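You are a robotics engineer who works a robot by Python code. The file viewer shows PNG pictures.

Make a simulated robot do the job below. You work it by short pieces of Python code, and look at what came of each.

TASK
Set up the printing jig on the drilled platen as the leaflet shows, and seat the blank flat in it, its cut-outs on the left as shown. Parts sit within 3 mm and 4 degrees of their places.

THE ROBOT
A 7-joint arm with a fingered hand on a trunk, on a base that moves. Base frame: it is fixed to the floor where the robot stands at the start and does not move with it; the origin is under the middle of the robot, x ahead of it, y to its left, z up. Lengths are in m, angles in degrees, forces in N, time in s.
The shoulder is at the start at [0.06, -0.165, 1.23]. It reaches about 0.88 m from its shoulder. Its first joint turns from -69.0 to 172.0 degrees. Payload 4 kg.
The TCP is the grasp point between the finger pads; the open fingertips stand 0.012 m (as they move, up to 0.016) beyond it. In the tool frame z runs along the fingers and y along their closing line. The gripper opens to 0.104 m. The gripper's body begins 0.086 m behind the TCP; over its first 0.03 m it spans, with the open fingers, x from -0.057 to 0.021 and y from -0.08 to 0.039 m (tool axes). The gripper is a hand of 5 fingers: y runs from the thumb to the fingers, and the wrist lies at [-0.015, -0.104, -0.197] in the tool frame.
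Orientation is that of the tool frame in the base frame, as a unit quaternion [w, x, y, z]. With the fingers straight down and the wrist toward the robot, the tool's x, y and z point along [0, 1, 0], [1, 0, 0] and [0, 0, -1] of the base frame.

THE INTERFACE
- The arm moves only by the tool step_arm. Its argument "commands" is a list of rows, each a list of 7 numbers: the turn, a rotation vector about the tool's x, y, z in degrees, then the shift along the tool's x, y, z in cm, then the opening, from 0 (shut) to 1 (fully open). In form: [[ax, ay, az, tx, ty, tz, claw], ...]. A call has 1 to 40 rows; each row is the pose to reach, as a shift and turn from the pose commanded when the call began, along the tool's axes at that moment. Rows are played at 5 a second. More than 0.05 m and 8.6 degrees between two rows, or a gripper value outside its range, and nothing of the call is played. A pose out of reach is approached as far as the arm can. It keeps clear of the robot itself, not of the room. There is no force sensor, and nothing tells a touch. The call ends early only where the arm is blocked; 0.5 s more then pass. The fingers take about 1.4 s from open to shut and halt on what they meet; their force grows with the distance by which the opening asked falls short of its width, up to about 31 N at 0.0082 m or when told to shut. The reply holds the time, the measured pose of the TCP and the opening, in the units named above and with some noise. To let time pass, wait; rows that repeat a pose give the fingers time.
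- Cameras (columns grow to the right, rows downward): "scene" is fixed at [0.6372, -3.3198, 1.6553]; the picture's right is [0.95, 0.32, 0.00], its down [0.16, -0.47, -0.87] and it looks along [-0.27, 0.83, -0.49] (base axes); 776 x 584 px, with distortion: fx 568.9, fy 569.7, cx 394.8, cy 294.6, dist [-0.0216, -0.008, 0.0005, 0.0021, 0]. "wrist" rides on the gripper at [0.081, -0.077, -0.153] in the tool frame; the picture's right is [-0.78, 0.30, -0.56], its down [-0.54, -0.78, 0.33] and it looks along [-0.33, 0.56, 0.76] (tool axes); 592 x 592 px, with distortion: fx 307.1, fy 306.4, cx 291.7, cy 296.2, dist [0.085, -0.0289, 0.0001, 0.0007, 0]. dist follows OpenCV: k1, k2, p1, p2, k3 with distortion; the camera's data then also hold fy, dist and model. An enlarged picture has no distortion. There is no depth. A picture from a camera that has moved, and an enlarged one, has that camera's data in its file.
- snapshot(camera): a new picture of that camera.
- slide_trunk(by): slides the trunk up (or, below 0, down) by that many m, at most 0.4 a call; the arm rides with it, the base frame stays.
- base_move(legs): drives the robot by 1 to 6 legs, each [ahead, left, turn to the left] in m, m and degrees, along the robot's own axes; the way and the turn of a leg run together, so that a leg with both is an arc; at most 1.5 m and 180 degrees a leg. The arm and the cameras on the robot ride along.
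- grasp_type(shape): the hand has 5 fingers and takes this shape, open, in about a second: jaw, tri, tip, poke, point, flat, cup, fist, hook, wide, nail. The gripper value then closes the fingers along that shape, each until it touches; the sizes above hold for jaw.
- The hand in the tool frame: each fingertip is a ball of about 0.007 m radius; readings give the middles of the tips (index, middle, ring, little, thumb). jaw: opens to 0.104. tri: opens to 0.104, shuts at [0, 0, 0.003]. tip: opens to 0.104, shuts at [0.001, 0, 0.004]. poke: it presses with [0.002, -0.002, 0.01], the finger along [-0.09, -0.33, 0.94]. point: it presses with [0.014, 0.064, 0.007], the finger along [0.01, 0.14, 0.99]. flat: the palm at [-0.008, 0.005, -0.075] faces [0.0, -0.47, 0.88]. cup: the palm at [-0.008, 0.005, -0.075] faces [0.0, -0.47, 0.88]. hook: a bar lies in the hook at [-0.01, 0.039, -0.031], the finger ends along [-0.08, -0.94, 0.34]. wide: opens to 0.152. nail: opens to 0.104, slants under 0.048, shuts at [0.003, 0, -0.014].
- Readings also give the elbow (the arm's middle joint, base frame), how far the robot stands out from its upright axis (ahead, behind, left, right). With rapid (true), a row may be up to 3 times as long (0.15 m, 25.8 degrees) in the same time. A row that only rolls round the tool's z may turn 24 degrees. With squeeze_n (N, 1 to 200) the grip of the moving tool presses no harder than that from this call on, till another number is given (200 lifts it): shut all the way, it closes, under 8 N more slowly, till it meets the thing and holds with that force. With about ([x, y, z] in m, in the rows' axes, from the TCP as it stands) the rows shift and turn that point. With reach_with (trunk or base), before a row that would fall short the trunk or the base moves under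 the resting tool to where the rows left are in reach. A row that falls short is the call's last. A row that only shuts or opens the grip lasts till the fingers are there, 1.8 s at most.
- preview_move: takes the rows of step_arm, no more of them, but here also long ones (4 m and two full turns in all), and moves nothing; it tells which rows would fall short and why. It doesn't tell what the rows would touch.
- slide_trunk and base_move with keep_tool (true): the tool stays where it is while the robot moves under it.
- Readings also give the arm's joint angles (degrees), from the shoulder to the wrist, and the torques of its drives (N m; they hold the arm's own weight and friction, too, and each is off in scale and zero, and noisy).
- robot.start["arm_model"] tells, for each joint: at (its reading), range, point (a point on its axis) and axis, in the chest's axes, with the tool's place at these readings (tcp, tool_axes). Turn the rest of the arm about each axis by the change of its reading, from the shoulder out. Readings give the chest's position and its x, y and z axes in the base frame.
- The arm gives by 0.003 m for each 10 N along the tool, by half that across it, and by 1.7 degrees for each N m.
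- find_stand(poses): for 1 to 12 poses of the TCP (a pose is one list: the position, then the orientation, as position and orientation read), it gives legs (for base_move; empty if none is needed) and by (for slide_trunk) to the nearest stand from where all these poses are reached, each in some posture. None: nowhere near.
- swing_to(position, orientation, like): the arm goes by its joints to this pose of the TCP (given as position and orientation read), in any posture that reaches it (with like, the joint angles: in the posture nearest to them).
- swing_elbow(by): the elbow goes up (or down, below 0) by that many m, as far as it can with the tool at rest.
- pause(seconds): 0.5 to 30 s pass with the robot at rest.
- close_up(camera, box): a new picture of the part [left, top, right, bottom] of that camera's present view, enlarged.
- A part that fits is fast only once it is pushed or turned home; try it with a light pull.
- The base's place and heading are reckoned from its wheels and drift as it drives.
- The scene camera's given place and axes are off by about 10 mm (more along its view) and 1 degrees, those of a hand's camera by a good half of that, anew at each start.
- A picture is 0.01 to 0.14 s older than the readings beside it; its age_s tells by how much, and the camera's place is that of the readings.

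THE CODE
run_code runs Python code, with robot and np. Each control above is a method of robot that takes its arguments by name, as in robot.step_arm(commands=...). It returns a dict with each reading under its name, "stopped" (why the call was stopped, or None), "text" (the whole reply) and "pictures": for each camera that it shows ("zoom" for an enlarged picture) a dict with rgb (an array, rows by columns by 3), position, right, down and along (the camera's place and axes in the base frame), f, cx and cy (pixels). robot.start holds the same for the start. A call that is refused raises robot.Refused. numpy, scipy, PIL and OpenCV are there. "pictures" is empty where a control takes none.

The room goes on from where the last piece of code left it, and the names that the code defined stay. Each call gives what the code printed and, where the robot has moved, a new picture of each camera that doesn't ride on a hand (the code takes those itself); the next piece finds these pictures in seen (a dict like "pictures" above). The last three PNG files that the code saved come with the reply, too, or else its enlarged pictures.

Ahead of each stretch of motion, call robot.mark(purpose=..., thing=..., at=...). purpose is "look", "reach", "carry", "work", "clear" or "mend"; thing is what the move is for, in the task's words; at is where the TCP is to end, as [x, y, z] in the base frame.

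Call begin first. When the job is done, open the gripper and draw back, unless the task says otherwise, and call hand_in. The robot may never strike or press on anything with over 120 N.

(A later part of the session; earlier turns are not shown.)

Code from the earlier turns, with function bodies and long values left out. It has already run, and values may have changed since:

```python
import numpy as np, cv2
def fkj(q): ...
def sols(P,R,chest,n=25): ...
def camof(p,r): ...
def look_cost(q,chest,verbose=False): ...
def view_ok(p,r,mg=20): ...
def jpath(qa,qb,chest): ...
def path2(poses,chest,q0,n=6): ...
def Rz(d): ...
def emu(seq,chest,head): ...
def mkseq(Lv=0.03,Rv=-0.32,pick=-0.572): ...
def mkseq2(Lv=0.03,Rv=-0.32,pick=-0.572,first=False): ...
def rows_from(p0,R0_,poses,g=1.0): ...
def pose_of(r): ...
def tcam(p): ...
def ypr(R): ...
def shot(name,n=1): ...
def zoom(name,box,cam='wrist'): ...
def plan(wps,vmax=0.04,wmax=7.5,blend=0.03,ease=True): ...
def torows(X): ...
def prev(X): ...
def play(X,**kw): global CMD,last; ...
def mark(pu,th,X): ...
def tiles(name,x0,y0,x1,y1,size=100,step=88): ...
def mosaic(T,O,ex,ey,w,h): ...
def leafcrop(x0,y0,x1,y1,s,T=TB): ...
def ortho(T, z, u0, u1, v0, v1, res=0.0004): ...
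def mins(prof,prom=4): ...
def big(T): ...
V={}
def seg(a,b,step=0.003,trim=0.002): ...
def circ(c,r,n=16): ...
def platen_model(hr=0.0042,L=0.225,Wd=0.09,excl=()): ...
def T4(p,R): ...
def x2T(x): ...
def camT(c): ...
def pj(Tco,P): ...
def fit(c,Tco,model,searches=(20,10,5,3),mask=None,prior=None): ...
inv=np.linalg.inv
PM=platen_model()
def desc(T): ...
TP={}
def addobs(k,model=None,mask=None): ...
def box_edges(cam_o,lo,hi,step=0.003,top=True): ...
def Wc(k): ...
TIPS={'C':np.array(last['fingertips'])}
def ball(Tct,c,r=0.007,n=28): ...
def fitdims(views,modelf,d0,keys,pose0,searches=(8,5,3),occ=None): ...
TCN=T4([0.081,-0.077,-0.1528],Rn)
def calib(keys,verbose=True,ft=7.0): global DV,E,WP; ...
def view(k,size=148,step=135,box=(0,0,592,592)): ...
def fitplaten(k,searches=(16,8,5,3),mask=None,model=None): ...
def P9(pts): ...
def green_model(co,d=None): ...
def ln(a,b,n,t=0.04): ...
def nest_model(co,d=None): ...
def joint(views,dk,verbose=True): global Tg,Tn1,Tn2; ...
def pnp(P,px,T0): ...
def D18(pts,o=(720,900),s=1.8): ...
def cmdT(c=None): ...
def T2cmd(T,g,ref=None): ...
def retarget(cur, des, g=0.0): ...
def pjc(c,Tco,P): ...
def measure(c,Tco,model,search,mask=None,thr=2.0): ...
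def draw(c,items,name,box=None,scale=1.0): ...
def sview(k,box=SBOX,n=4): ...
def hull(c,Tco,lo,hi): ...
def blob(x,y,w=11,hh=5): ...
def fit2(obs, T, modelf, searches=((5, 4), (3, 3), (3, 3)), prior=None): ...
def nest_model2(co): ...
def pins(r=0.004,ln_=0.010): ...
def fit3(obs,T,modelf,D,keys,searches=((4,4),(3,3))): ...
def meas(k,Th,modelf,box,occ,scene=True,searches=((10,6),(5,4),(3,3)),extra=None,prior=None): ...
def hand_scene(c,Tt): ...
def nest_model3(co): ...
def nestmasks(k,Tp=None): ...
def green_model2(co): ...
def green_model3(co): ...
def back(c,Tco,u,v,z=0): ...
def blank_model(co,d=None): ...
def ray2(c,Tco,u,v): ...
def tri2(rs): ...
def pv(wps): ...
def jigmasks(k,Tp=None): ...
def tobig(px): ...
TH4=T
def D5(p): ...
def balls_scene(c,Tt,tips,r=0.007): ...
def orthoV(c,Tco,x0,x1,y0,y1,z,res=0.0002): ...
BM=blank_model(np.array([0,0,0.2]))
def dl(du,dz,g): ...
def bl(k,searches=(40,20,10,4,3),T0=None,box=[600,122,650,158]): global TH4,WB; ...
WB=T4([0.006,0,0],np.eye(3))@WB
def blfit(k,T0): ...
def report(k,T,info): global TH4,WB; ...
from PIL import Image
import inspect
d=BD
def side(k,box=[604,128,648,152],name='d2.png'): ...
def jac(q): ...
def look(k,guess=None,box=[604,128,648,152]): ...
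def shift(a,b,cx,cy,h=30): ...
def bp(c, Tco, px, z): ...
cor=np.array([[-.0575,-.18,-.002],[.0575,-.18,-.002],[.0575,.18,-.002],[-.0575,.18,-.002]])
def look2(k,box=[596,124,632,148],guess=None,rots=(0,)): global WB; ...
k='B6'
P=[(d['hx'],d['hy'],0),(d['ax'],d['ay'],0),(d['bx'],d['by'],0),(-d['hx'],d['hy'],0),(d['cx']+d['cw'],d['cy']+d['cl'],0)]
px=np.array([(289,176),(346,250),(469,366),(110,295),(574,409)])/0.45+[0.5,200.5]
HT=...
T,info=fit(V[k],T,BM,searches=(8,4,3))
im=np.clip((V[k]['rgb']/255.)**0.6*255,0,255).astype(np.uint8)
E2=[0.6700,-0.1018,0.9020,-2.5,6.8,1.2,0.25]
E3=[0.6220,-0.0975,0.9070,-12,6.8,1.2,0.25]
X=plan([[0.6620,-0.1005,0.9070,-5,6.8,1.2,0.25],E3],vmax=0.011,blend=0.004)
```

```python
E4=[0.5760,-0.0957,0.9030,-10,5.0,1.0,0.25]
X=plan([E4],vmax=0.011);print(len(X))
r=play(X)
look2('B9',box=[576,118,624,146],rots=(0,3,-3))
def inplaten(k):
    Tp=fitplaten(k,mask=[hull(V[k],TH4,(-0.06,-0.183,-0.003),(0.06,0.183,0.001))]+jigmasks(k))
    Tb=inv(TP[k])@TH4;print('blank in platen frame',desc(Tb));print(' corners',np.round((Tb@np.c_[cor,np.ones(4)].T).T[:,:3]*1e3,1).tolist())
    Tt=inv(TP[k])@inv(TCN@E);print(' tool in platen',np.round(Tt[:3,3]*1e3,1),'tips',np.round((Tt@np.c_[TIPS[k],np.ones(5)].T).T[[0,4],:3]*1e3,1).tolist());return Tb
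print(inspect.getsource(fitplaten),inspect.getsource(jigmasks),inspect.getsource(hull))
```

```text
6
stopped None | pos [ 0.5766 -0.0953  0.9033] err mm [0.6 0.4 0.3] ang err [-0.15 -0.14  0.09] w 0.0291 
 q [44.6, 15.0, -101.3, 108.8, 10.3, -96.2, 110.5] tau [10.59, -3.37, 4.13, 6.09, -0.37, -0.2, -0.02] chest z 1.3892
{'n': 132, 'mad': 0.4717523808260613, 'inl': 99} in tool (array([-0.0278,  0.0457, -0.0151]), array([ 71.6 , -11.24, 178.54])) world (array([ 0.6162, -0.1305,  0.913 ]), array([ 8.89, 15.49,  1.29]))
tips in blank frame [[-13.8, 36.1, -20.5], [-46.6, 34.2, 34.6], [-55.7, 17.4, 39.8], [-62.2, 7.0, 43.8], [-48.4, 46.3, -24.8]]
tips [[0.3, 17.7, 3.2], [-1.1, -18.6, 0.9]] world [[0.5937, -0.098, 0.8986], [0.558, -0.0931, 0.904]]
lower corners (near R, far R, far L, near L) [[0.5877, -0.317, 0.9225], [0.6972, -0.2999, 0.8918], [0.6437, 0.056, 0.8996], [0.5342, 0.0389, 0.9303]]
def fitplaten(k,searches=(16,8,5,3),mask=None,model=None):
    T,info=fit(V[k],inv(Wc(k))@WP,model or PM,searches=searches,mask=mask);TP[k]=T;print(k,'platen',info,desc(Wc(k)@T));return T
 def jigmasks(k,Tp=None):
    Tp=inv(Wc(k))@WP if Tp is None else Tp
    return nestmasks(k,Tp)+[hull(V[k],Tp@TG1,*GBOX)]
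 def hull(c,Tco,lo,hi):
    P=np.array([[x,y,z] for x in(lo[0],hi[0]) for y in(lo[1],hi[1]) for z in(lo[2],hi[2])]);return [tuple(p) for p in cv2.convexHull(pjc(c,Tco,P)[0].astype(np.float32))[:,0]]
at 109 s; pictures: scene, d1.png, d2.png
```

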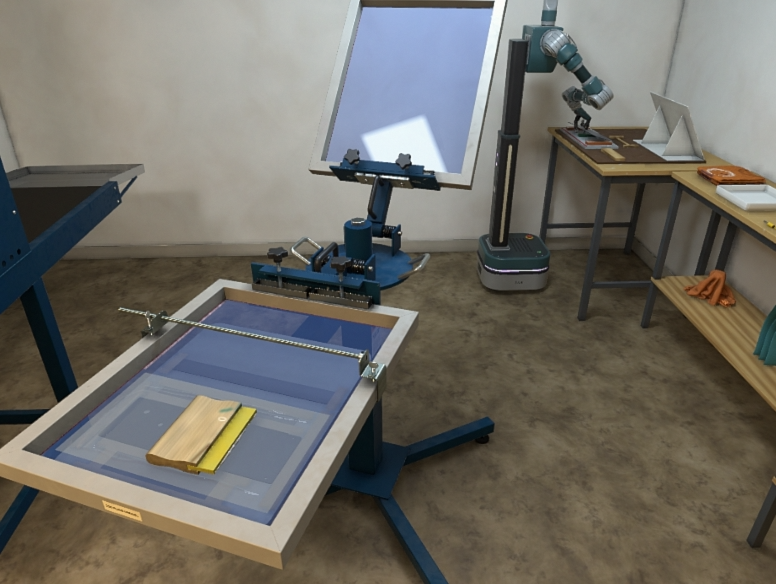

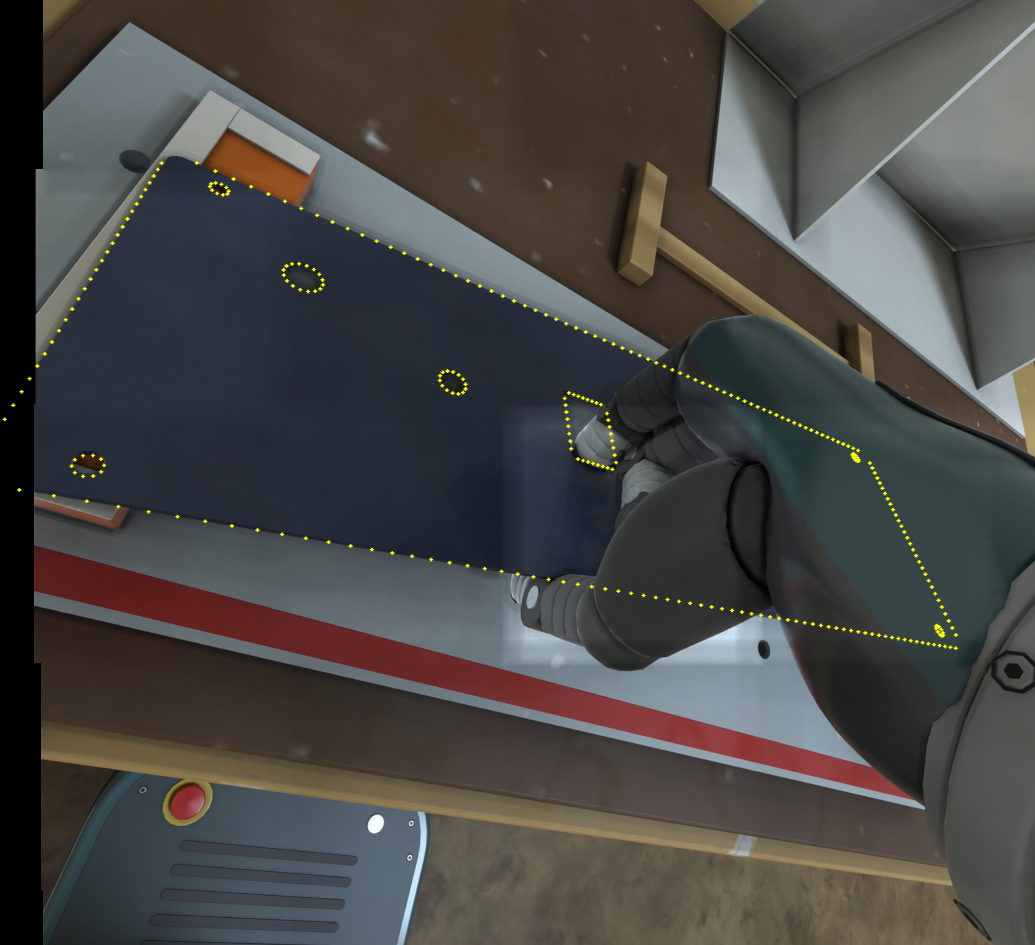

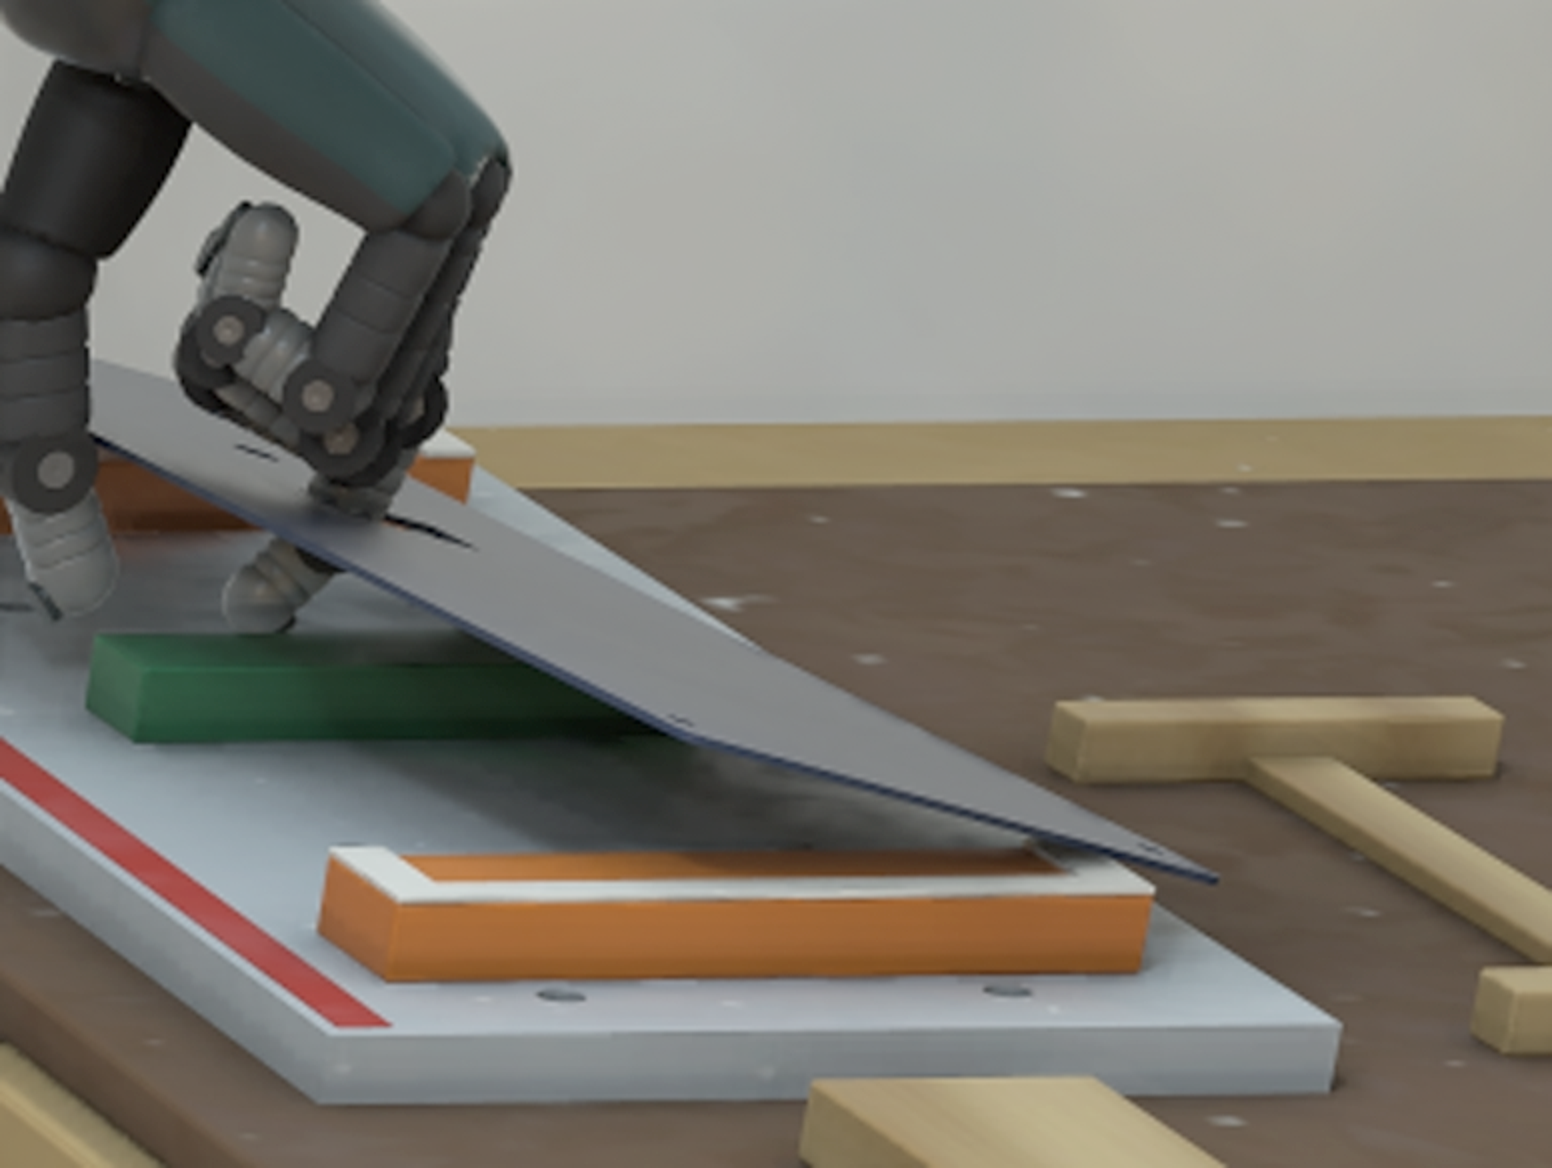

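```python
E5=[0.5540,-0.0940,0.9025,-16,5.0,1.0,0.25]
X=plan([E5],vmax=0.008,wmax=2.5);print(len(X))
print(robot.preview_move(commands=torows(X))['text'])
r=play(X)
look2('C1',box=[574,118,622,146],rots=(0,3,-3))
```

```text
4
every row is in reach
fingertips at the last pose, as now bent (base frame): [[0.565, 0.126, 0.898], [0.551, 0.115, 0.96], [0.552, 0.098, 0.967], [0.552, 0.086, 0.972], [0.53, 0.121, 0.903]]
stopped None | pos [ 0.5554 -0.0949  0.9038] err mm [ 1.4 -0.9  1.3] ang err [ 0.73 -0.12  0.19] w 0.0296 
 q [41.3, 13.7, -100.8, 109.6, 8.5, -101.4, 115.0] tau [9.1, -3.52, 3.28, 6.4, 0.05, -0.16, 0.05] chest z 1.3892
{'n': 121, 'mad': 0.19673368203739386, 'inl': 100} in tool (array([-0.0228,  0.0488, -0.019 ]), array([ 65.51, -10.9 , 177.06])) world (array([ 0.5977, -0.131 ,  0.9157]), array([ 9.86, 14.93,  0.32]))
tips in blank frame [[-13.6, 36.5, -22.4], [-47.5, 32.5, 33.1], [-57.4, 18.1, 36.3], [-64.9, 8.3, 40.0], [-47.4, 48.0, -27.2]]
tips [[1.9, 17.8, 2.3], [-2.1, -18.0, 1.1]] world [[0.5729, -0.0976, 0.9], [0.5375, -0.0921, 0.9042]]
lower corners (near R, far R, far L, near L) [[0.573, -0.318, 0.9276], [0.6825, -0.299, 0.898], [0.6213, 0.0558, 0.8999], [0.5119, 0.0368, 0.9296]]
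at 110 s; pictures: scene, d1.png, d2.png
```

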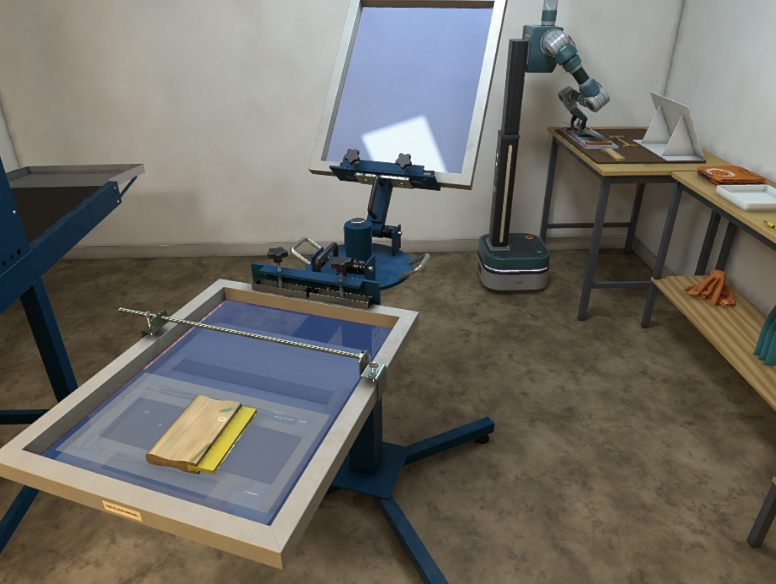

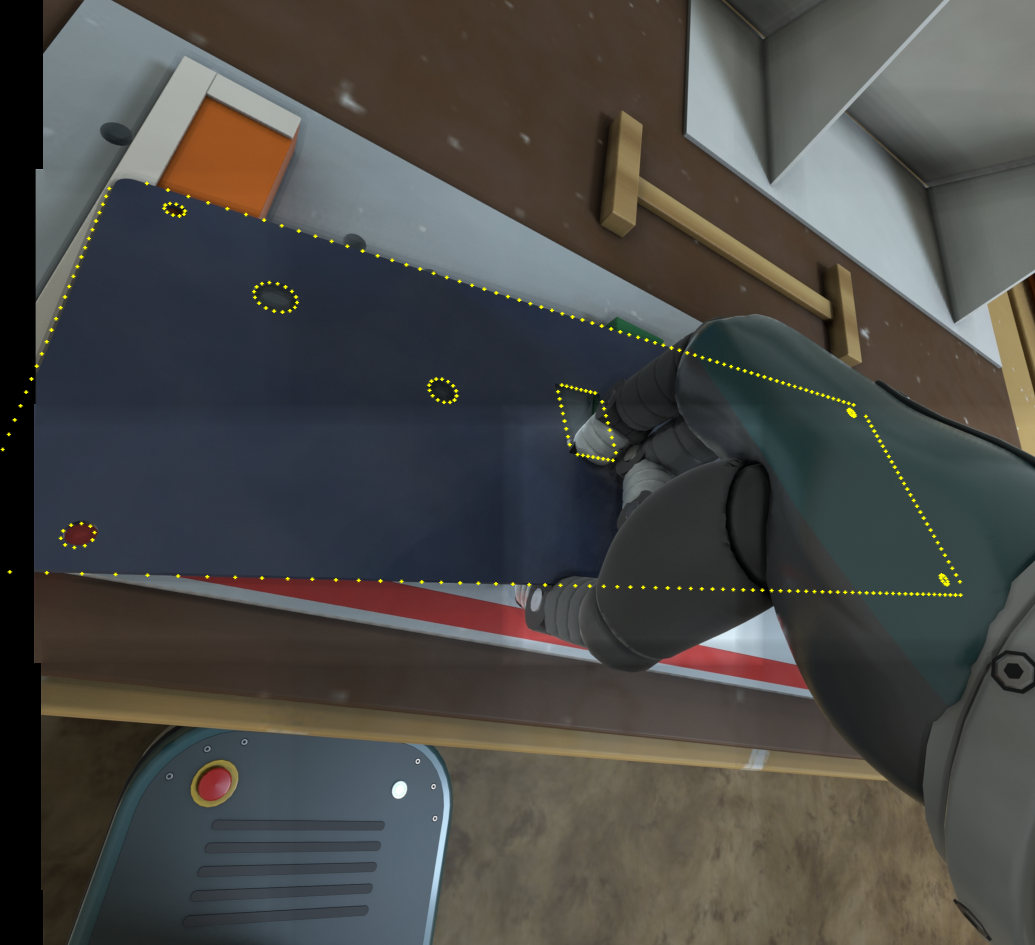

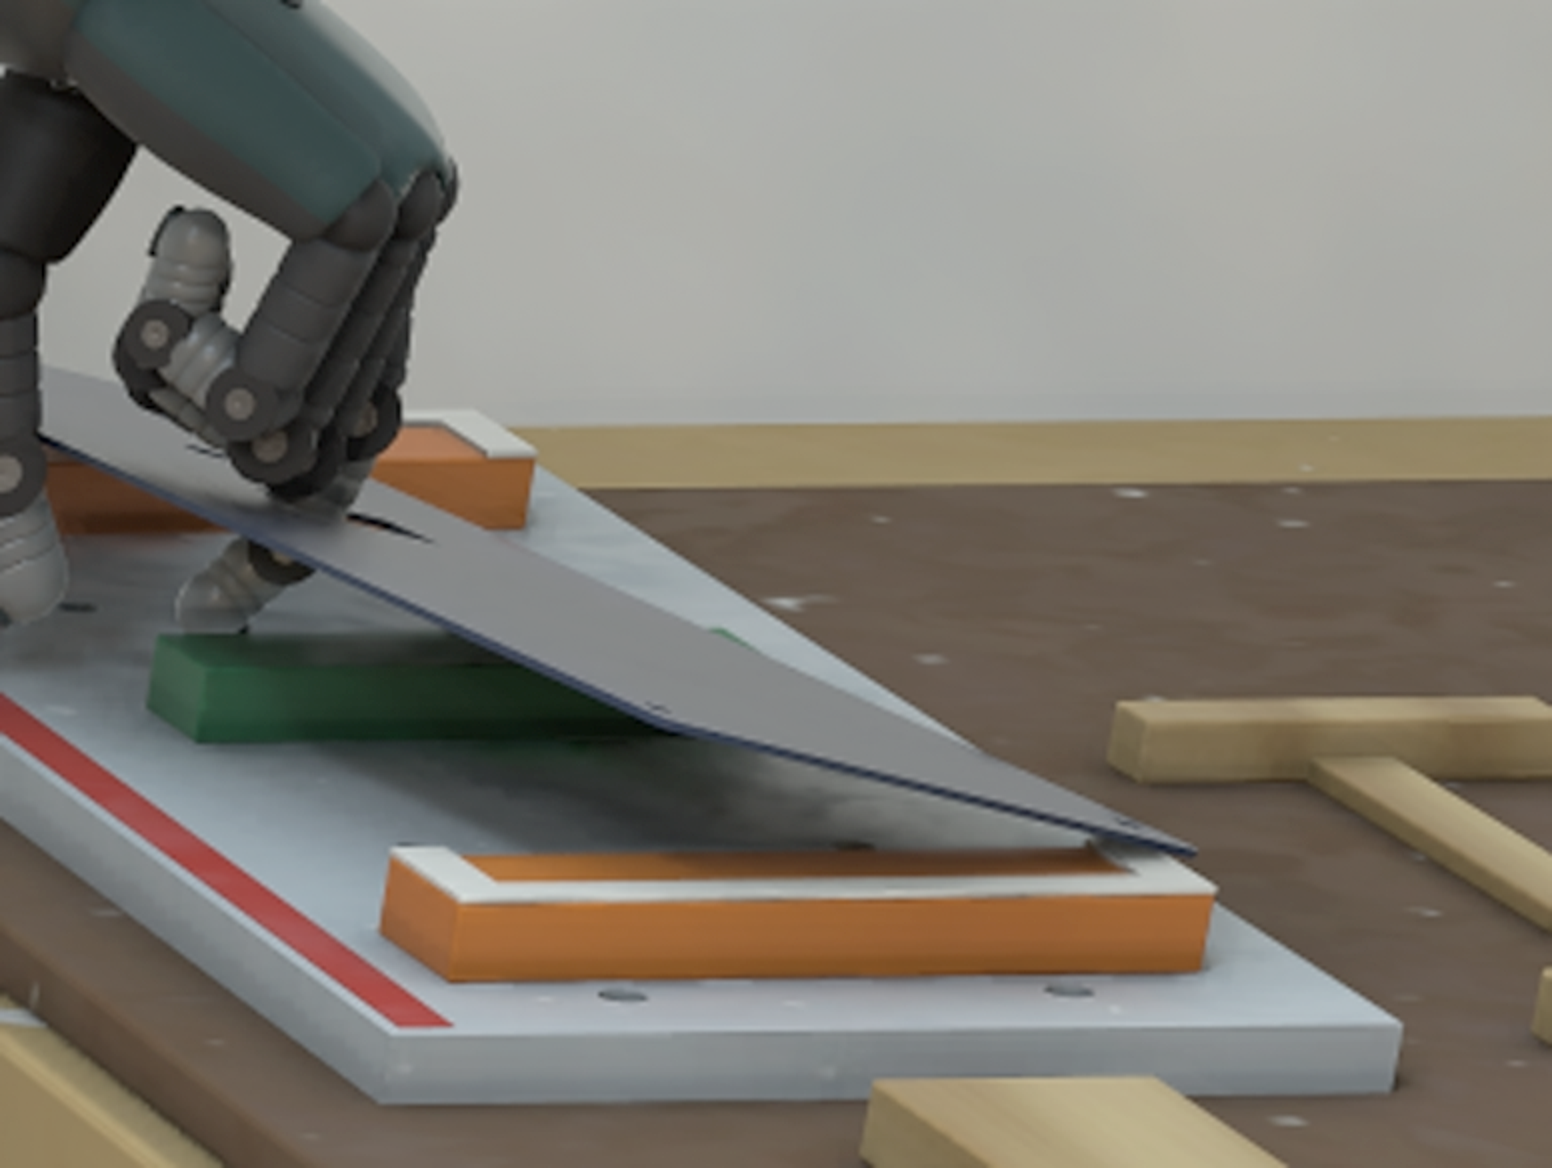

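```python
E6=[0.5370,-0.0945,0.9020,-16,5.0,1.0,0.25]
X=plan([E6],vmax=0.007,wmax=2.5);print(len(X))
r=play(X)
look2('C2',box=[572,118,620,146],rots=(0,4,8,-3))
```

```text
4
stopped None | pos [ 0.538  -0.0942  0.9025] err mm [1.  0.3 0.5] ang err [ 0.31 -0.11  0.01] w 0.0268 
 q [40.4, 13.1, -102.2, 110.9, 7.7, -103.4, 116.7] tau [8.77, -1.99, 3.42, 5.14, -0.6, -0.74, 0.07] chest z 1.3896
{'n': 78, 'mad': 0.12661539753511195, 'inl': 66} in tool (array([-0.0268,  0.0415, -0.0191]), array([  69.61,  -10.79, -178.22])) world (array([ 0.5718, -0.1327,  0.916 ]), array([ 5.3 , 15.04,  4.73]))
tips in blank frame [[-10.7, 33.7, -25.9], [-41.7, 33.3, 31.5], [-50.5, 18.7, 36.0], [-57.3, 8.8, 40.7], [-41.3, 46.5, -30.4]]
tips [[0.3, 15.3, 3.3], [1.6, -18.1, 1.6]] world [[0.5525, -0.0979, 0.8979], [0.5209, -0.0877, 0.9025]]
lower corners (near R, far R, far L, near L) [[0.5287, -0.3167, 0.9147], [0.6393, -0.3065, 0.8848], [0.6138, 0.0515, 0.9135], [0.5032, 0.0412, 0.9433]]
at 112 s; pictures: scene, d1.png, d2.png
```

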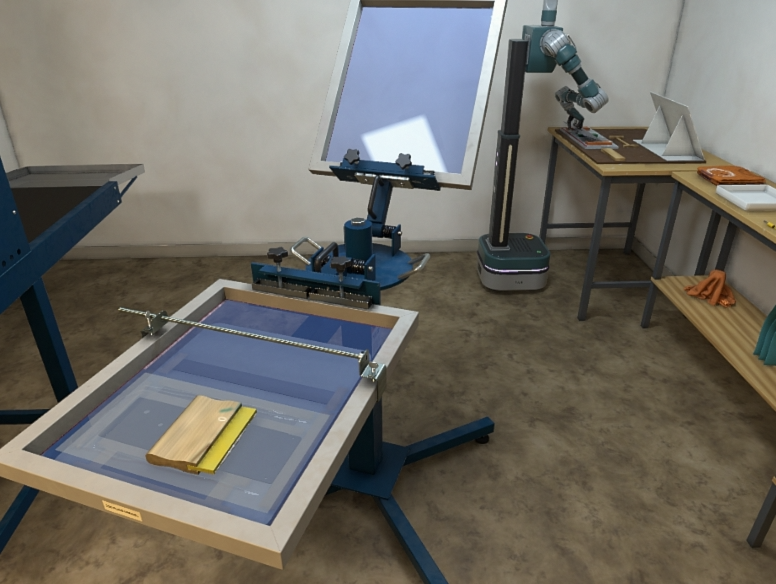

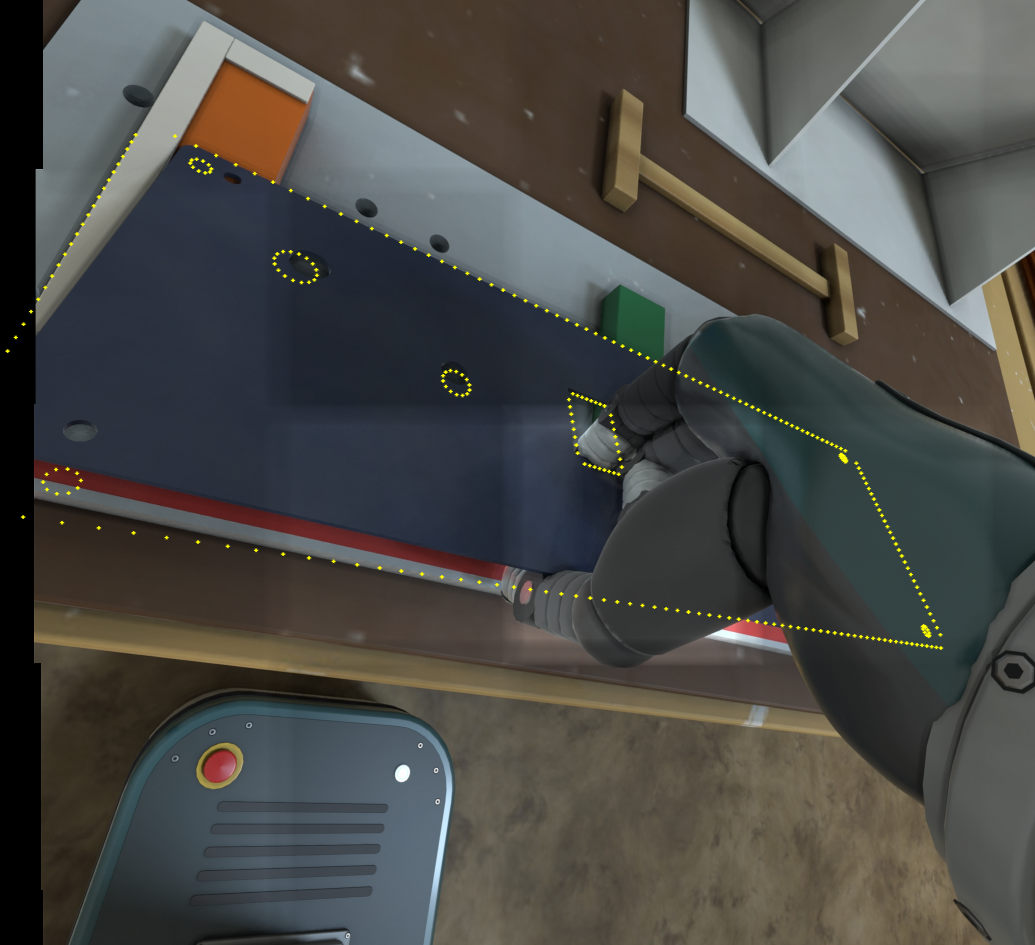

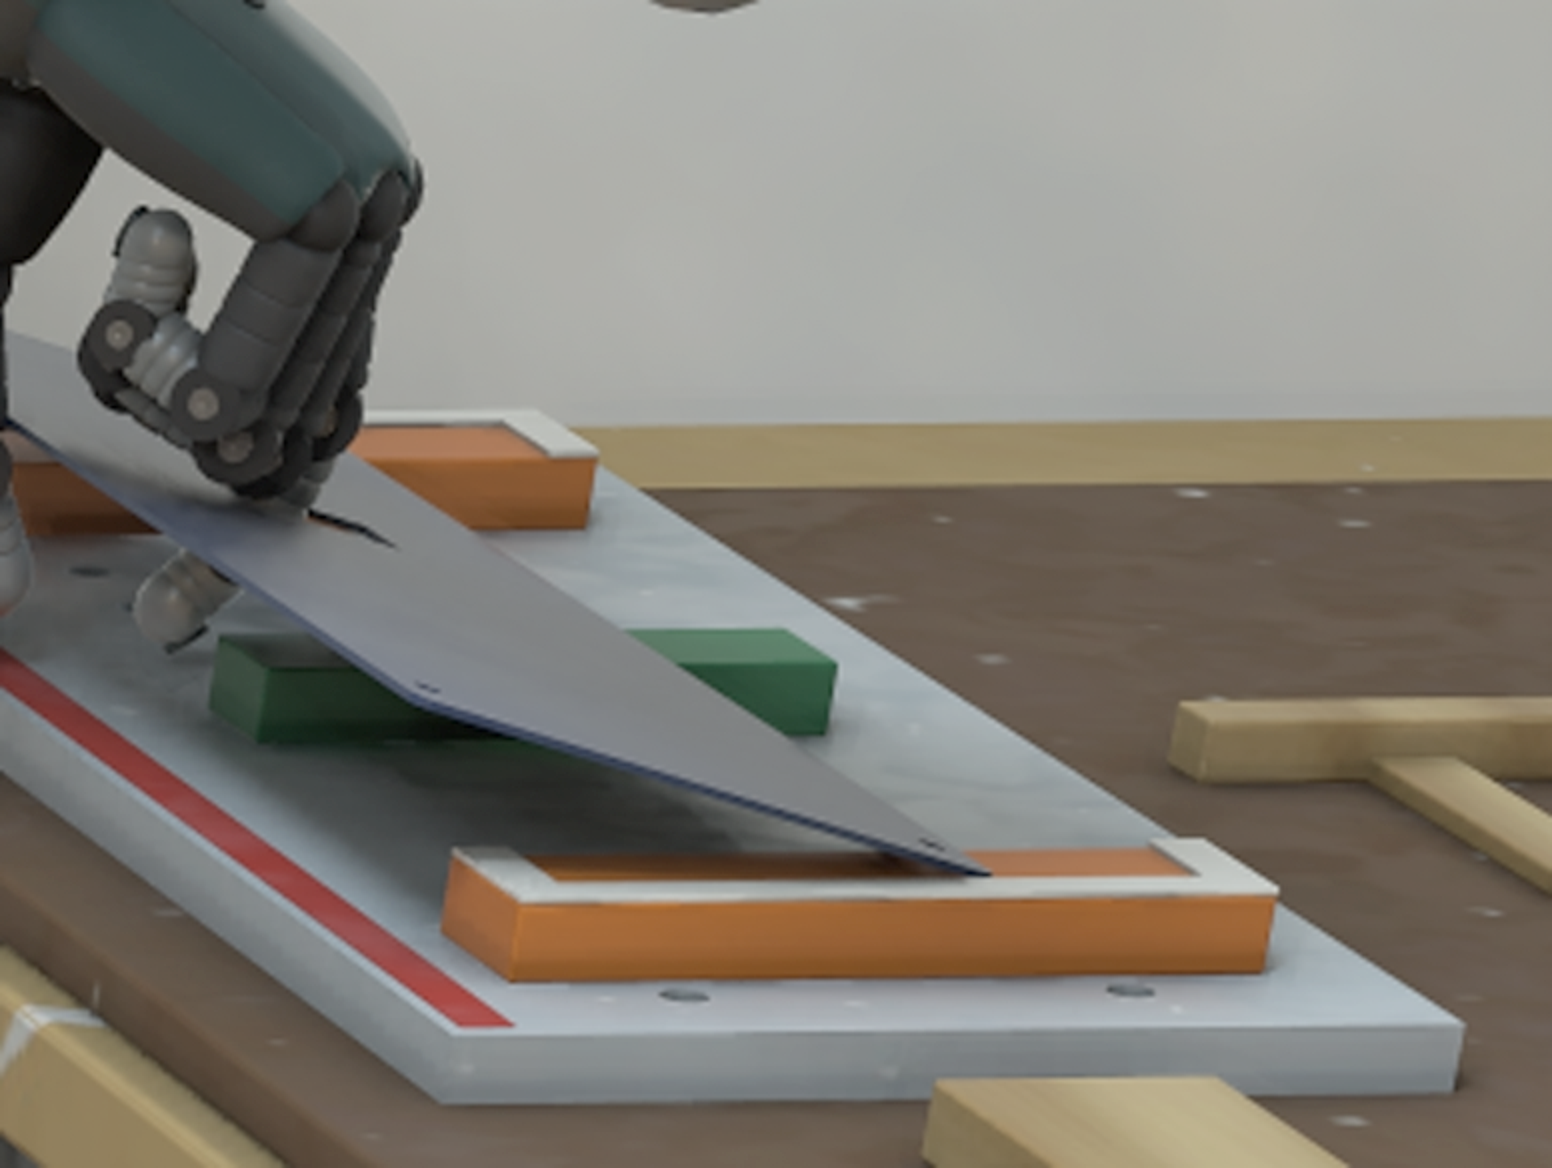

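```python
k='C2'
P=[(d['hx'],d['hy'],0),(d['ax'],d['ay'],0),(d['bx'],d['by'],0),(-d['hx'],d['hy'],0),(d['cx']+d['cw'],d['cy']+d['cl'],0)]
px=np.array([(232,178),(309,265),(455,375),(80,430),(571,389)])/0.45+[0.5,200.5]
T=pnp(P,px,TH4);T,info=fit(V[k],T,BM,searches=(8,4,3));report(k,T,info)
print('lower corners (near R, far R, far L, near L)',np.round((WB@np.c_[cor,np.ones(4)].T).T[:,:3],4).tolist())
Tb=inplaten(k)
draw(V[k],[(T,BM,(255,255,0)),(TP[k],PM,(0,255,0))],'d1.png',box=[0,200,2300,2300],scale=0.55)
```

```text
pnp rms 2.157392189924176
{'n': 129, 'mad': 0.18727800044083848, 'inl': 99} in tool (array([-0.0278,  0.0429, -0.0189]), array([ 74.63, -11.47, 177.51])) world (array([ 0.5728, -0.1341,  0.9157]), array([ 0.24, 15.95,  0.07]))
tips in blank frame [[-14.4, 35.5, -24.0], [-45.8, 29.1, 32.7], [-53.4, 13.6, 36.3], [-59.3, 2.8, 40.3], [-45.9, 45.8, -28.3]]
lower corners (near R, far R, far L, near L) [[0.5176, -0.3143, 0.9293], [0.6282, -0.3138, 0.8977], [0.6268, 0.0462, 0.8981], [0.5162, 0.0457, 0.9297]]
C2 platen {'n': 94, 'mad': 0.1027391183477962, 'inl': 86} (array([ 0.6074, -0.1328,  0.8851]), array([-0.69, -0.08, -0.39]))
blank in platen frame (array([-0.0345, -0.0018,  0.0306]), array([ 1.04, 16.02,  0.47]))
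 corners [[-87.5, -182.8, 43.1], [23.0, -180.8, 11.4], [17.3, 179.1, 14.2], [-93.2, 177.1, 46.0]]
 tool in platen [-70.1  36.9  16.4] tips [[-55.5, 33.5, 11.7], [-87.2, 43.2, 16.5]]
at 112 s; pictures: d1.png
```

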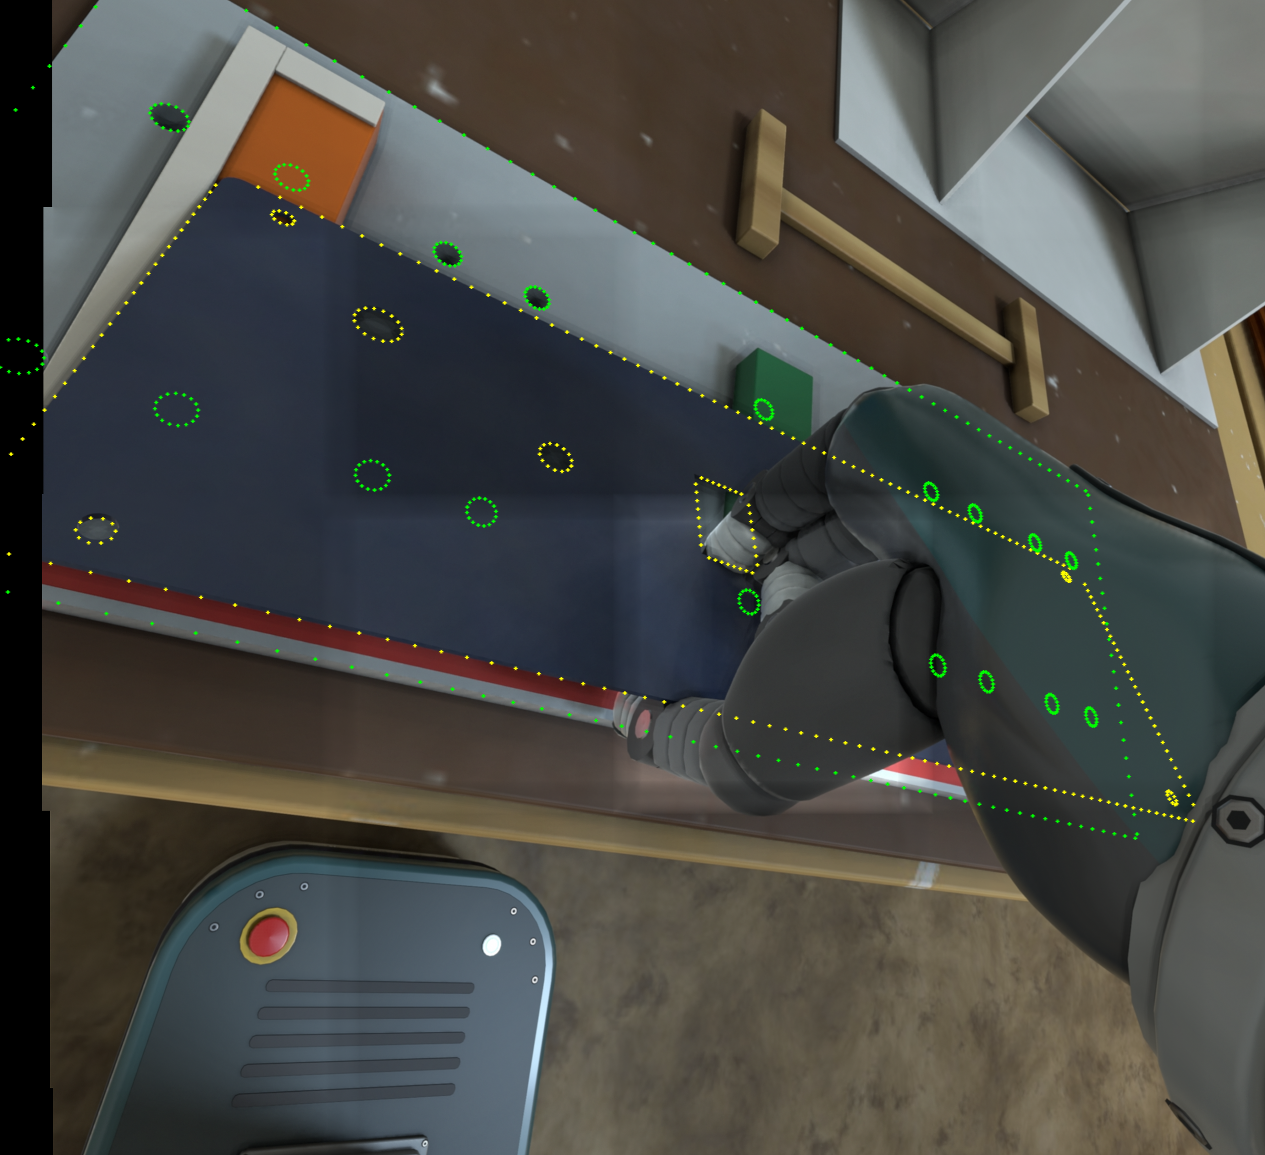

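```python
E7=[0.5735,-0.1003,0.9005,4,3.0,0.3,0.25]
X=plan([[0.5420,-0.0975,0.9018,-6,4.6,0.8,0.25],[0.5560,-0.0997,0.9012,2,4.0,0.5,0.25],E7],vmax=0.008,wmax=5,blend=0.005);print(np.round(X,4))
mark('work','blank',E7)
r=play(X)
g=inv(Wc('C2'));k='C3'
view(k);Tg=inv(Wc(k))@T4([0.036,0,0],np.eye(3))@WB
look2(k,box=[576,118,624,146],guess=Tg,rots=(0,2,-2,4,-4))
Tb=inplaten(k)
```

```text
[[  0.5381  -0.0952   0.902  -13.7663   4.9107   0.9553   0.25  ]
 [  0.5405  -0.0965   0.9019  -9.2991   4.7285   0.8642   0.25  ]
 [  0.5445  -0.0978   0.9017  -4.8362   4.5001   0.75     0.25  ]
 [  0.5514  -0.099    0.9014  -0.6626   4.1988   0.5997   0.25  ]
 [  0.5585  -0.0997   0.9011   2.1374   3.8542   0.4749   0.25  ]
 [  0.5656  -0.1      0.9008   3.1002   3.4499   0.39     0.25  ]
 [  0.571   -0.1002   0.9006   3.7137   3.1431   0.3286   0.25  ]
 [  0.5735  -0.1003   0.9005   4.       3.       0.3      0.25  ]]
stopped None | pos [ 0.5721 -0.1005  0.9015] err mm [-1.4 -0.2  1. ] ang err [-0.21 -0.14 -0.05] w 0.028 
 q [49.0, 17.9, -107.3, 111.8, 8.4, -88.1, 103.5] tau [12.95, -2.79, 4.74, 5.39, -1.12, -0.26, 0.02] chest z 1.3884
{'n': 128, 'mad': 0.24041184699372256, 'inl': 104} in tool (array([-0.035 ,  0.0246, -0.0178]), array([  94.95,   -8.51, -179.92])) world (array([ 0.6011, -0.1337,  0.9166]), array([-1.02, 11.4 ,  0.16]))
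tips in blank frame [[-6.0, 35.5, -22.9], [-35.7, 23.8, 31.0], [-39.1, 6.8, 38.0], [-38.1, -3.0, 43.7], [-46.2, 32.2, -28.0]]
tips [[1.2, 18.3, 3.9], [1.4, -22.3, 3.0]] world [[0.5901, -0.0981, 0.8967], [0.5497, -0.1006, 0.8996]]
lower corners (near R, far R, far L, near L) [[0.5411, -0.3126, 0.9255], [0.6538, -0.3147, 0.9028], [0.6604, 0.0453, 0.9038], [0.5477, 0.0473, 0.9265]]
C3 platen {'n': 97, 'mad': 0.03338995203328483, 'inl': 97} (array([ 0.6087, -0.1317,  0.8846]), array([-0.17, -0.19,  0.  ]))
blank in platen frame (array([-0.0074, -0.002 ,  0.032 ]), array([-0.86, 11.59,  0.15]))
 corners [[-67.0, -181.1, 41.1], [45.7, -182.8, 18.0], [51.3, 177.2, 19.0], [-61.4, 178.9, 42.1]]
 tool in platen [-35.3  31.3  15.8] tips [[-17.4, 33.8, 10.9], [-57.8, 31.1, 14.0]]
at 114 s; pictures: scene, d1.png, d2.png
```

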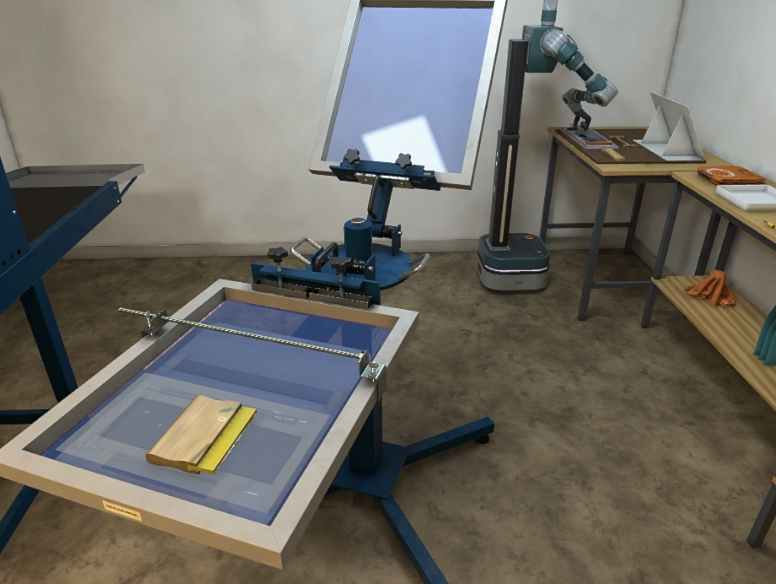

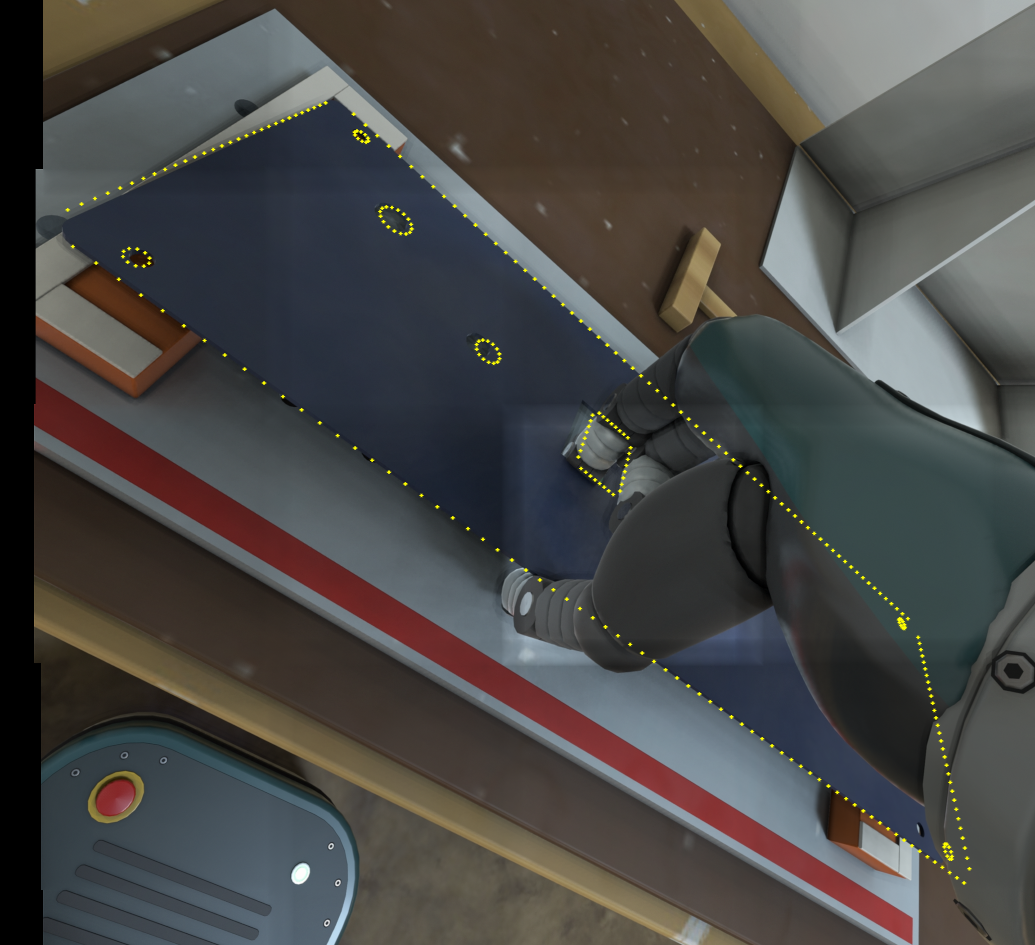

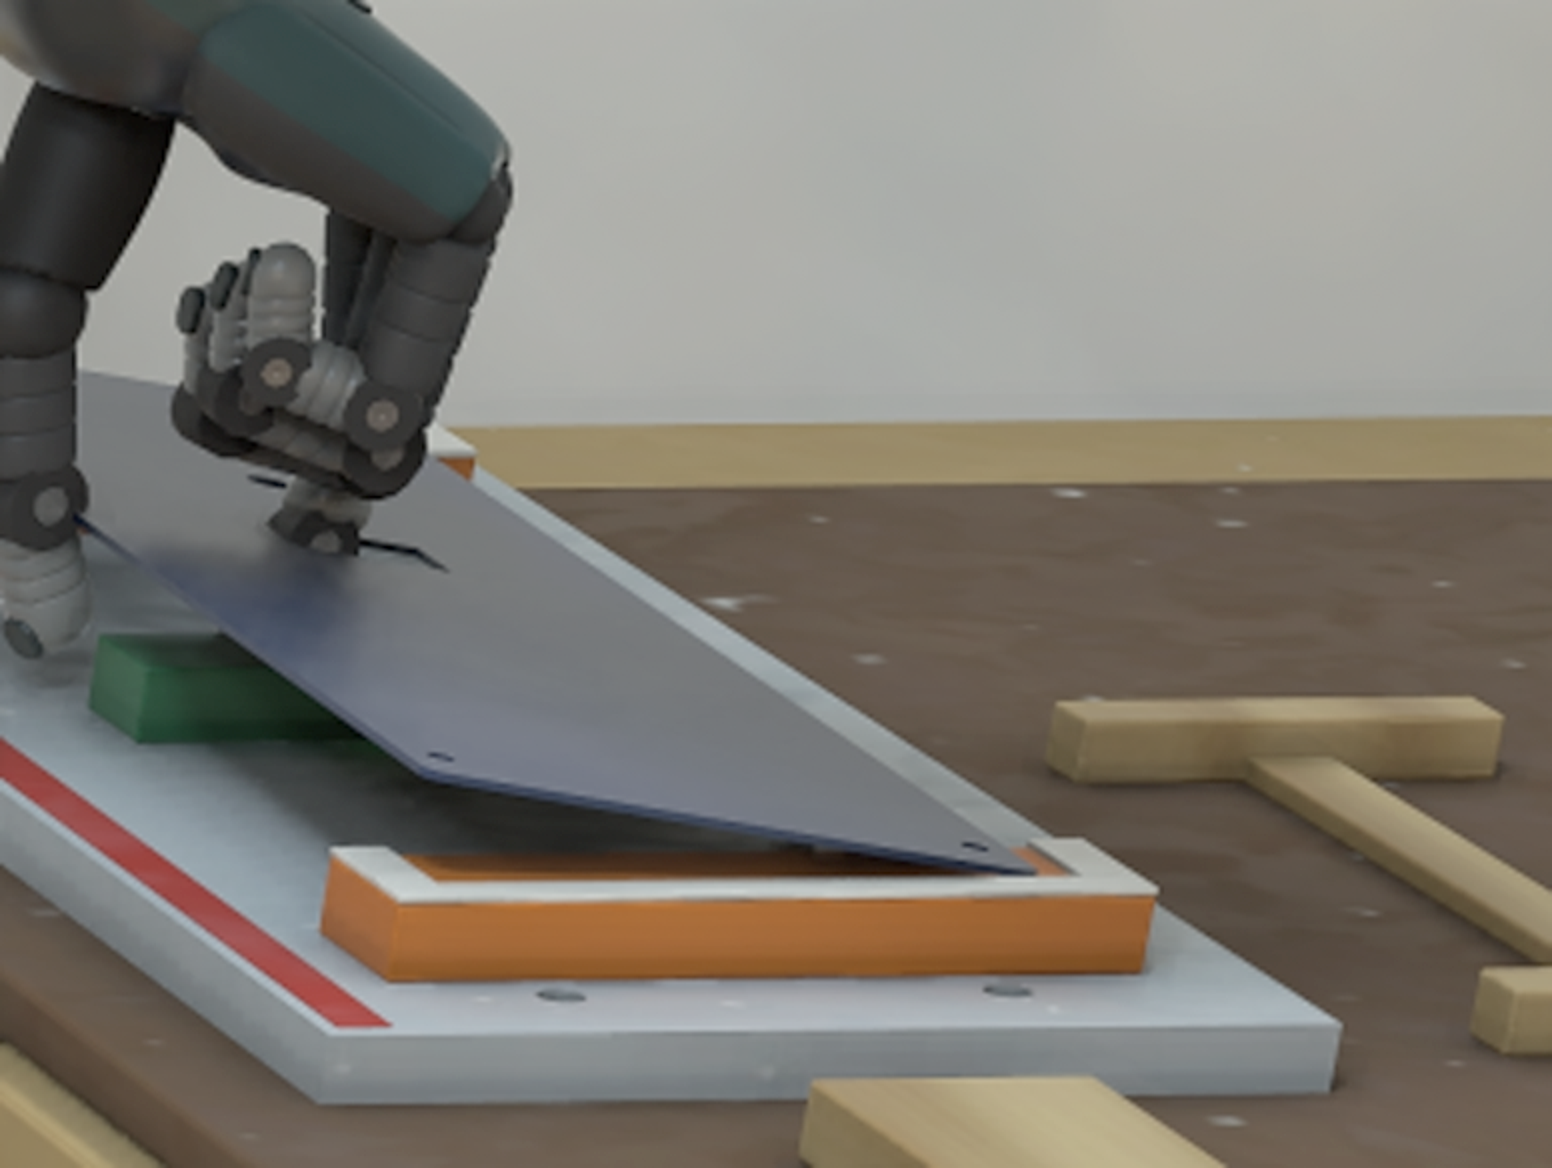

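```python
k='C3'
P=[(d['hx'],d['hy'],0),(d['ax'],d['ay'],0),(d['bx'],d['by'],0),(-d['hx'],d['hy'],0),(d['cx']+d['cw'],d['cy']+d['cl'],0),(-d['hx'],-d['hy'],0)]
px=np.array([(359,136),(391,217),(478,345),(141,258),(585,403),(921,829)])/0.45+[0.5,200.5]
T=pnp(P,px,TH4);T,info=fit(V[k],T,BM,searches=(8,4,3));report(k,T,info)
Tb=inplaten(k);TB=Tb
draw(V[k],[(T,BM,(255,255,0))],'d1.png',box=[0,200,2300,2300],scale=0.55)
```

```text
pnp rms 1.9150857897033955
{'n': 163, 'mad': 0.2288747590654449, 'inl': 133} in tool (array([-0.0328,  0.029 , -0.0121]), array([ 95.02,  -6.34, 179.98])) world (array([ 0.6051, -0.1311,  0.9107]), array([-1.1 ,  9.23,  0.05]))
tips in blank frame [[-11.8, 32.9, -17.4], [-39.4, 21.1, 37.6], [-42.5, 4.0, 44.7], [-41.2, -5.7, 50.3], [-52.1, 29.6, -20.9]]
C3 platen {'n': 97, 'mad': 0.03339279082991109, 'inl': 97} (array([ 0.6087, -0.1317,  0.8846]), array([-0.17, -0.19,  0.  ]))
blank in platen frame (array([-0.0035,  0.0006,  0.0261]), array([-0.93,  9.42,  0.05]))
 corners [[-63.5, -178.5, 33.4], [49.9, -180.3, 14.6], [55.9, 179.6, 14.9], [-57.6, 181.5, 33.7]]
 tool in platen [-35.3  31.3  15.8] tips [[-17.4, 33.8, 10.9], [-57.8, 31.1, 14.0]]
at 114 s; pictures: d1.png
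```

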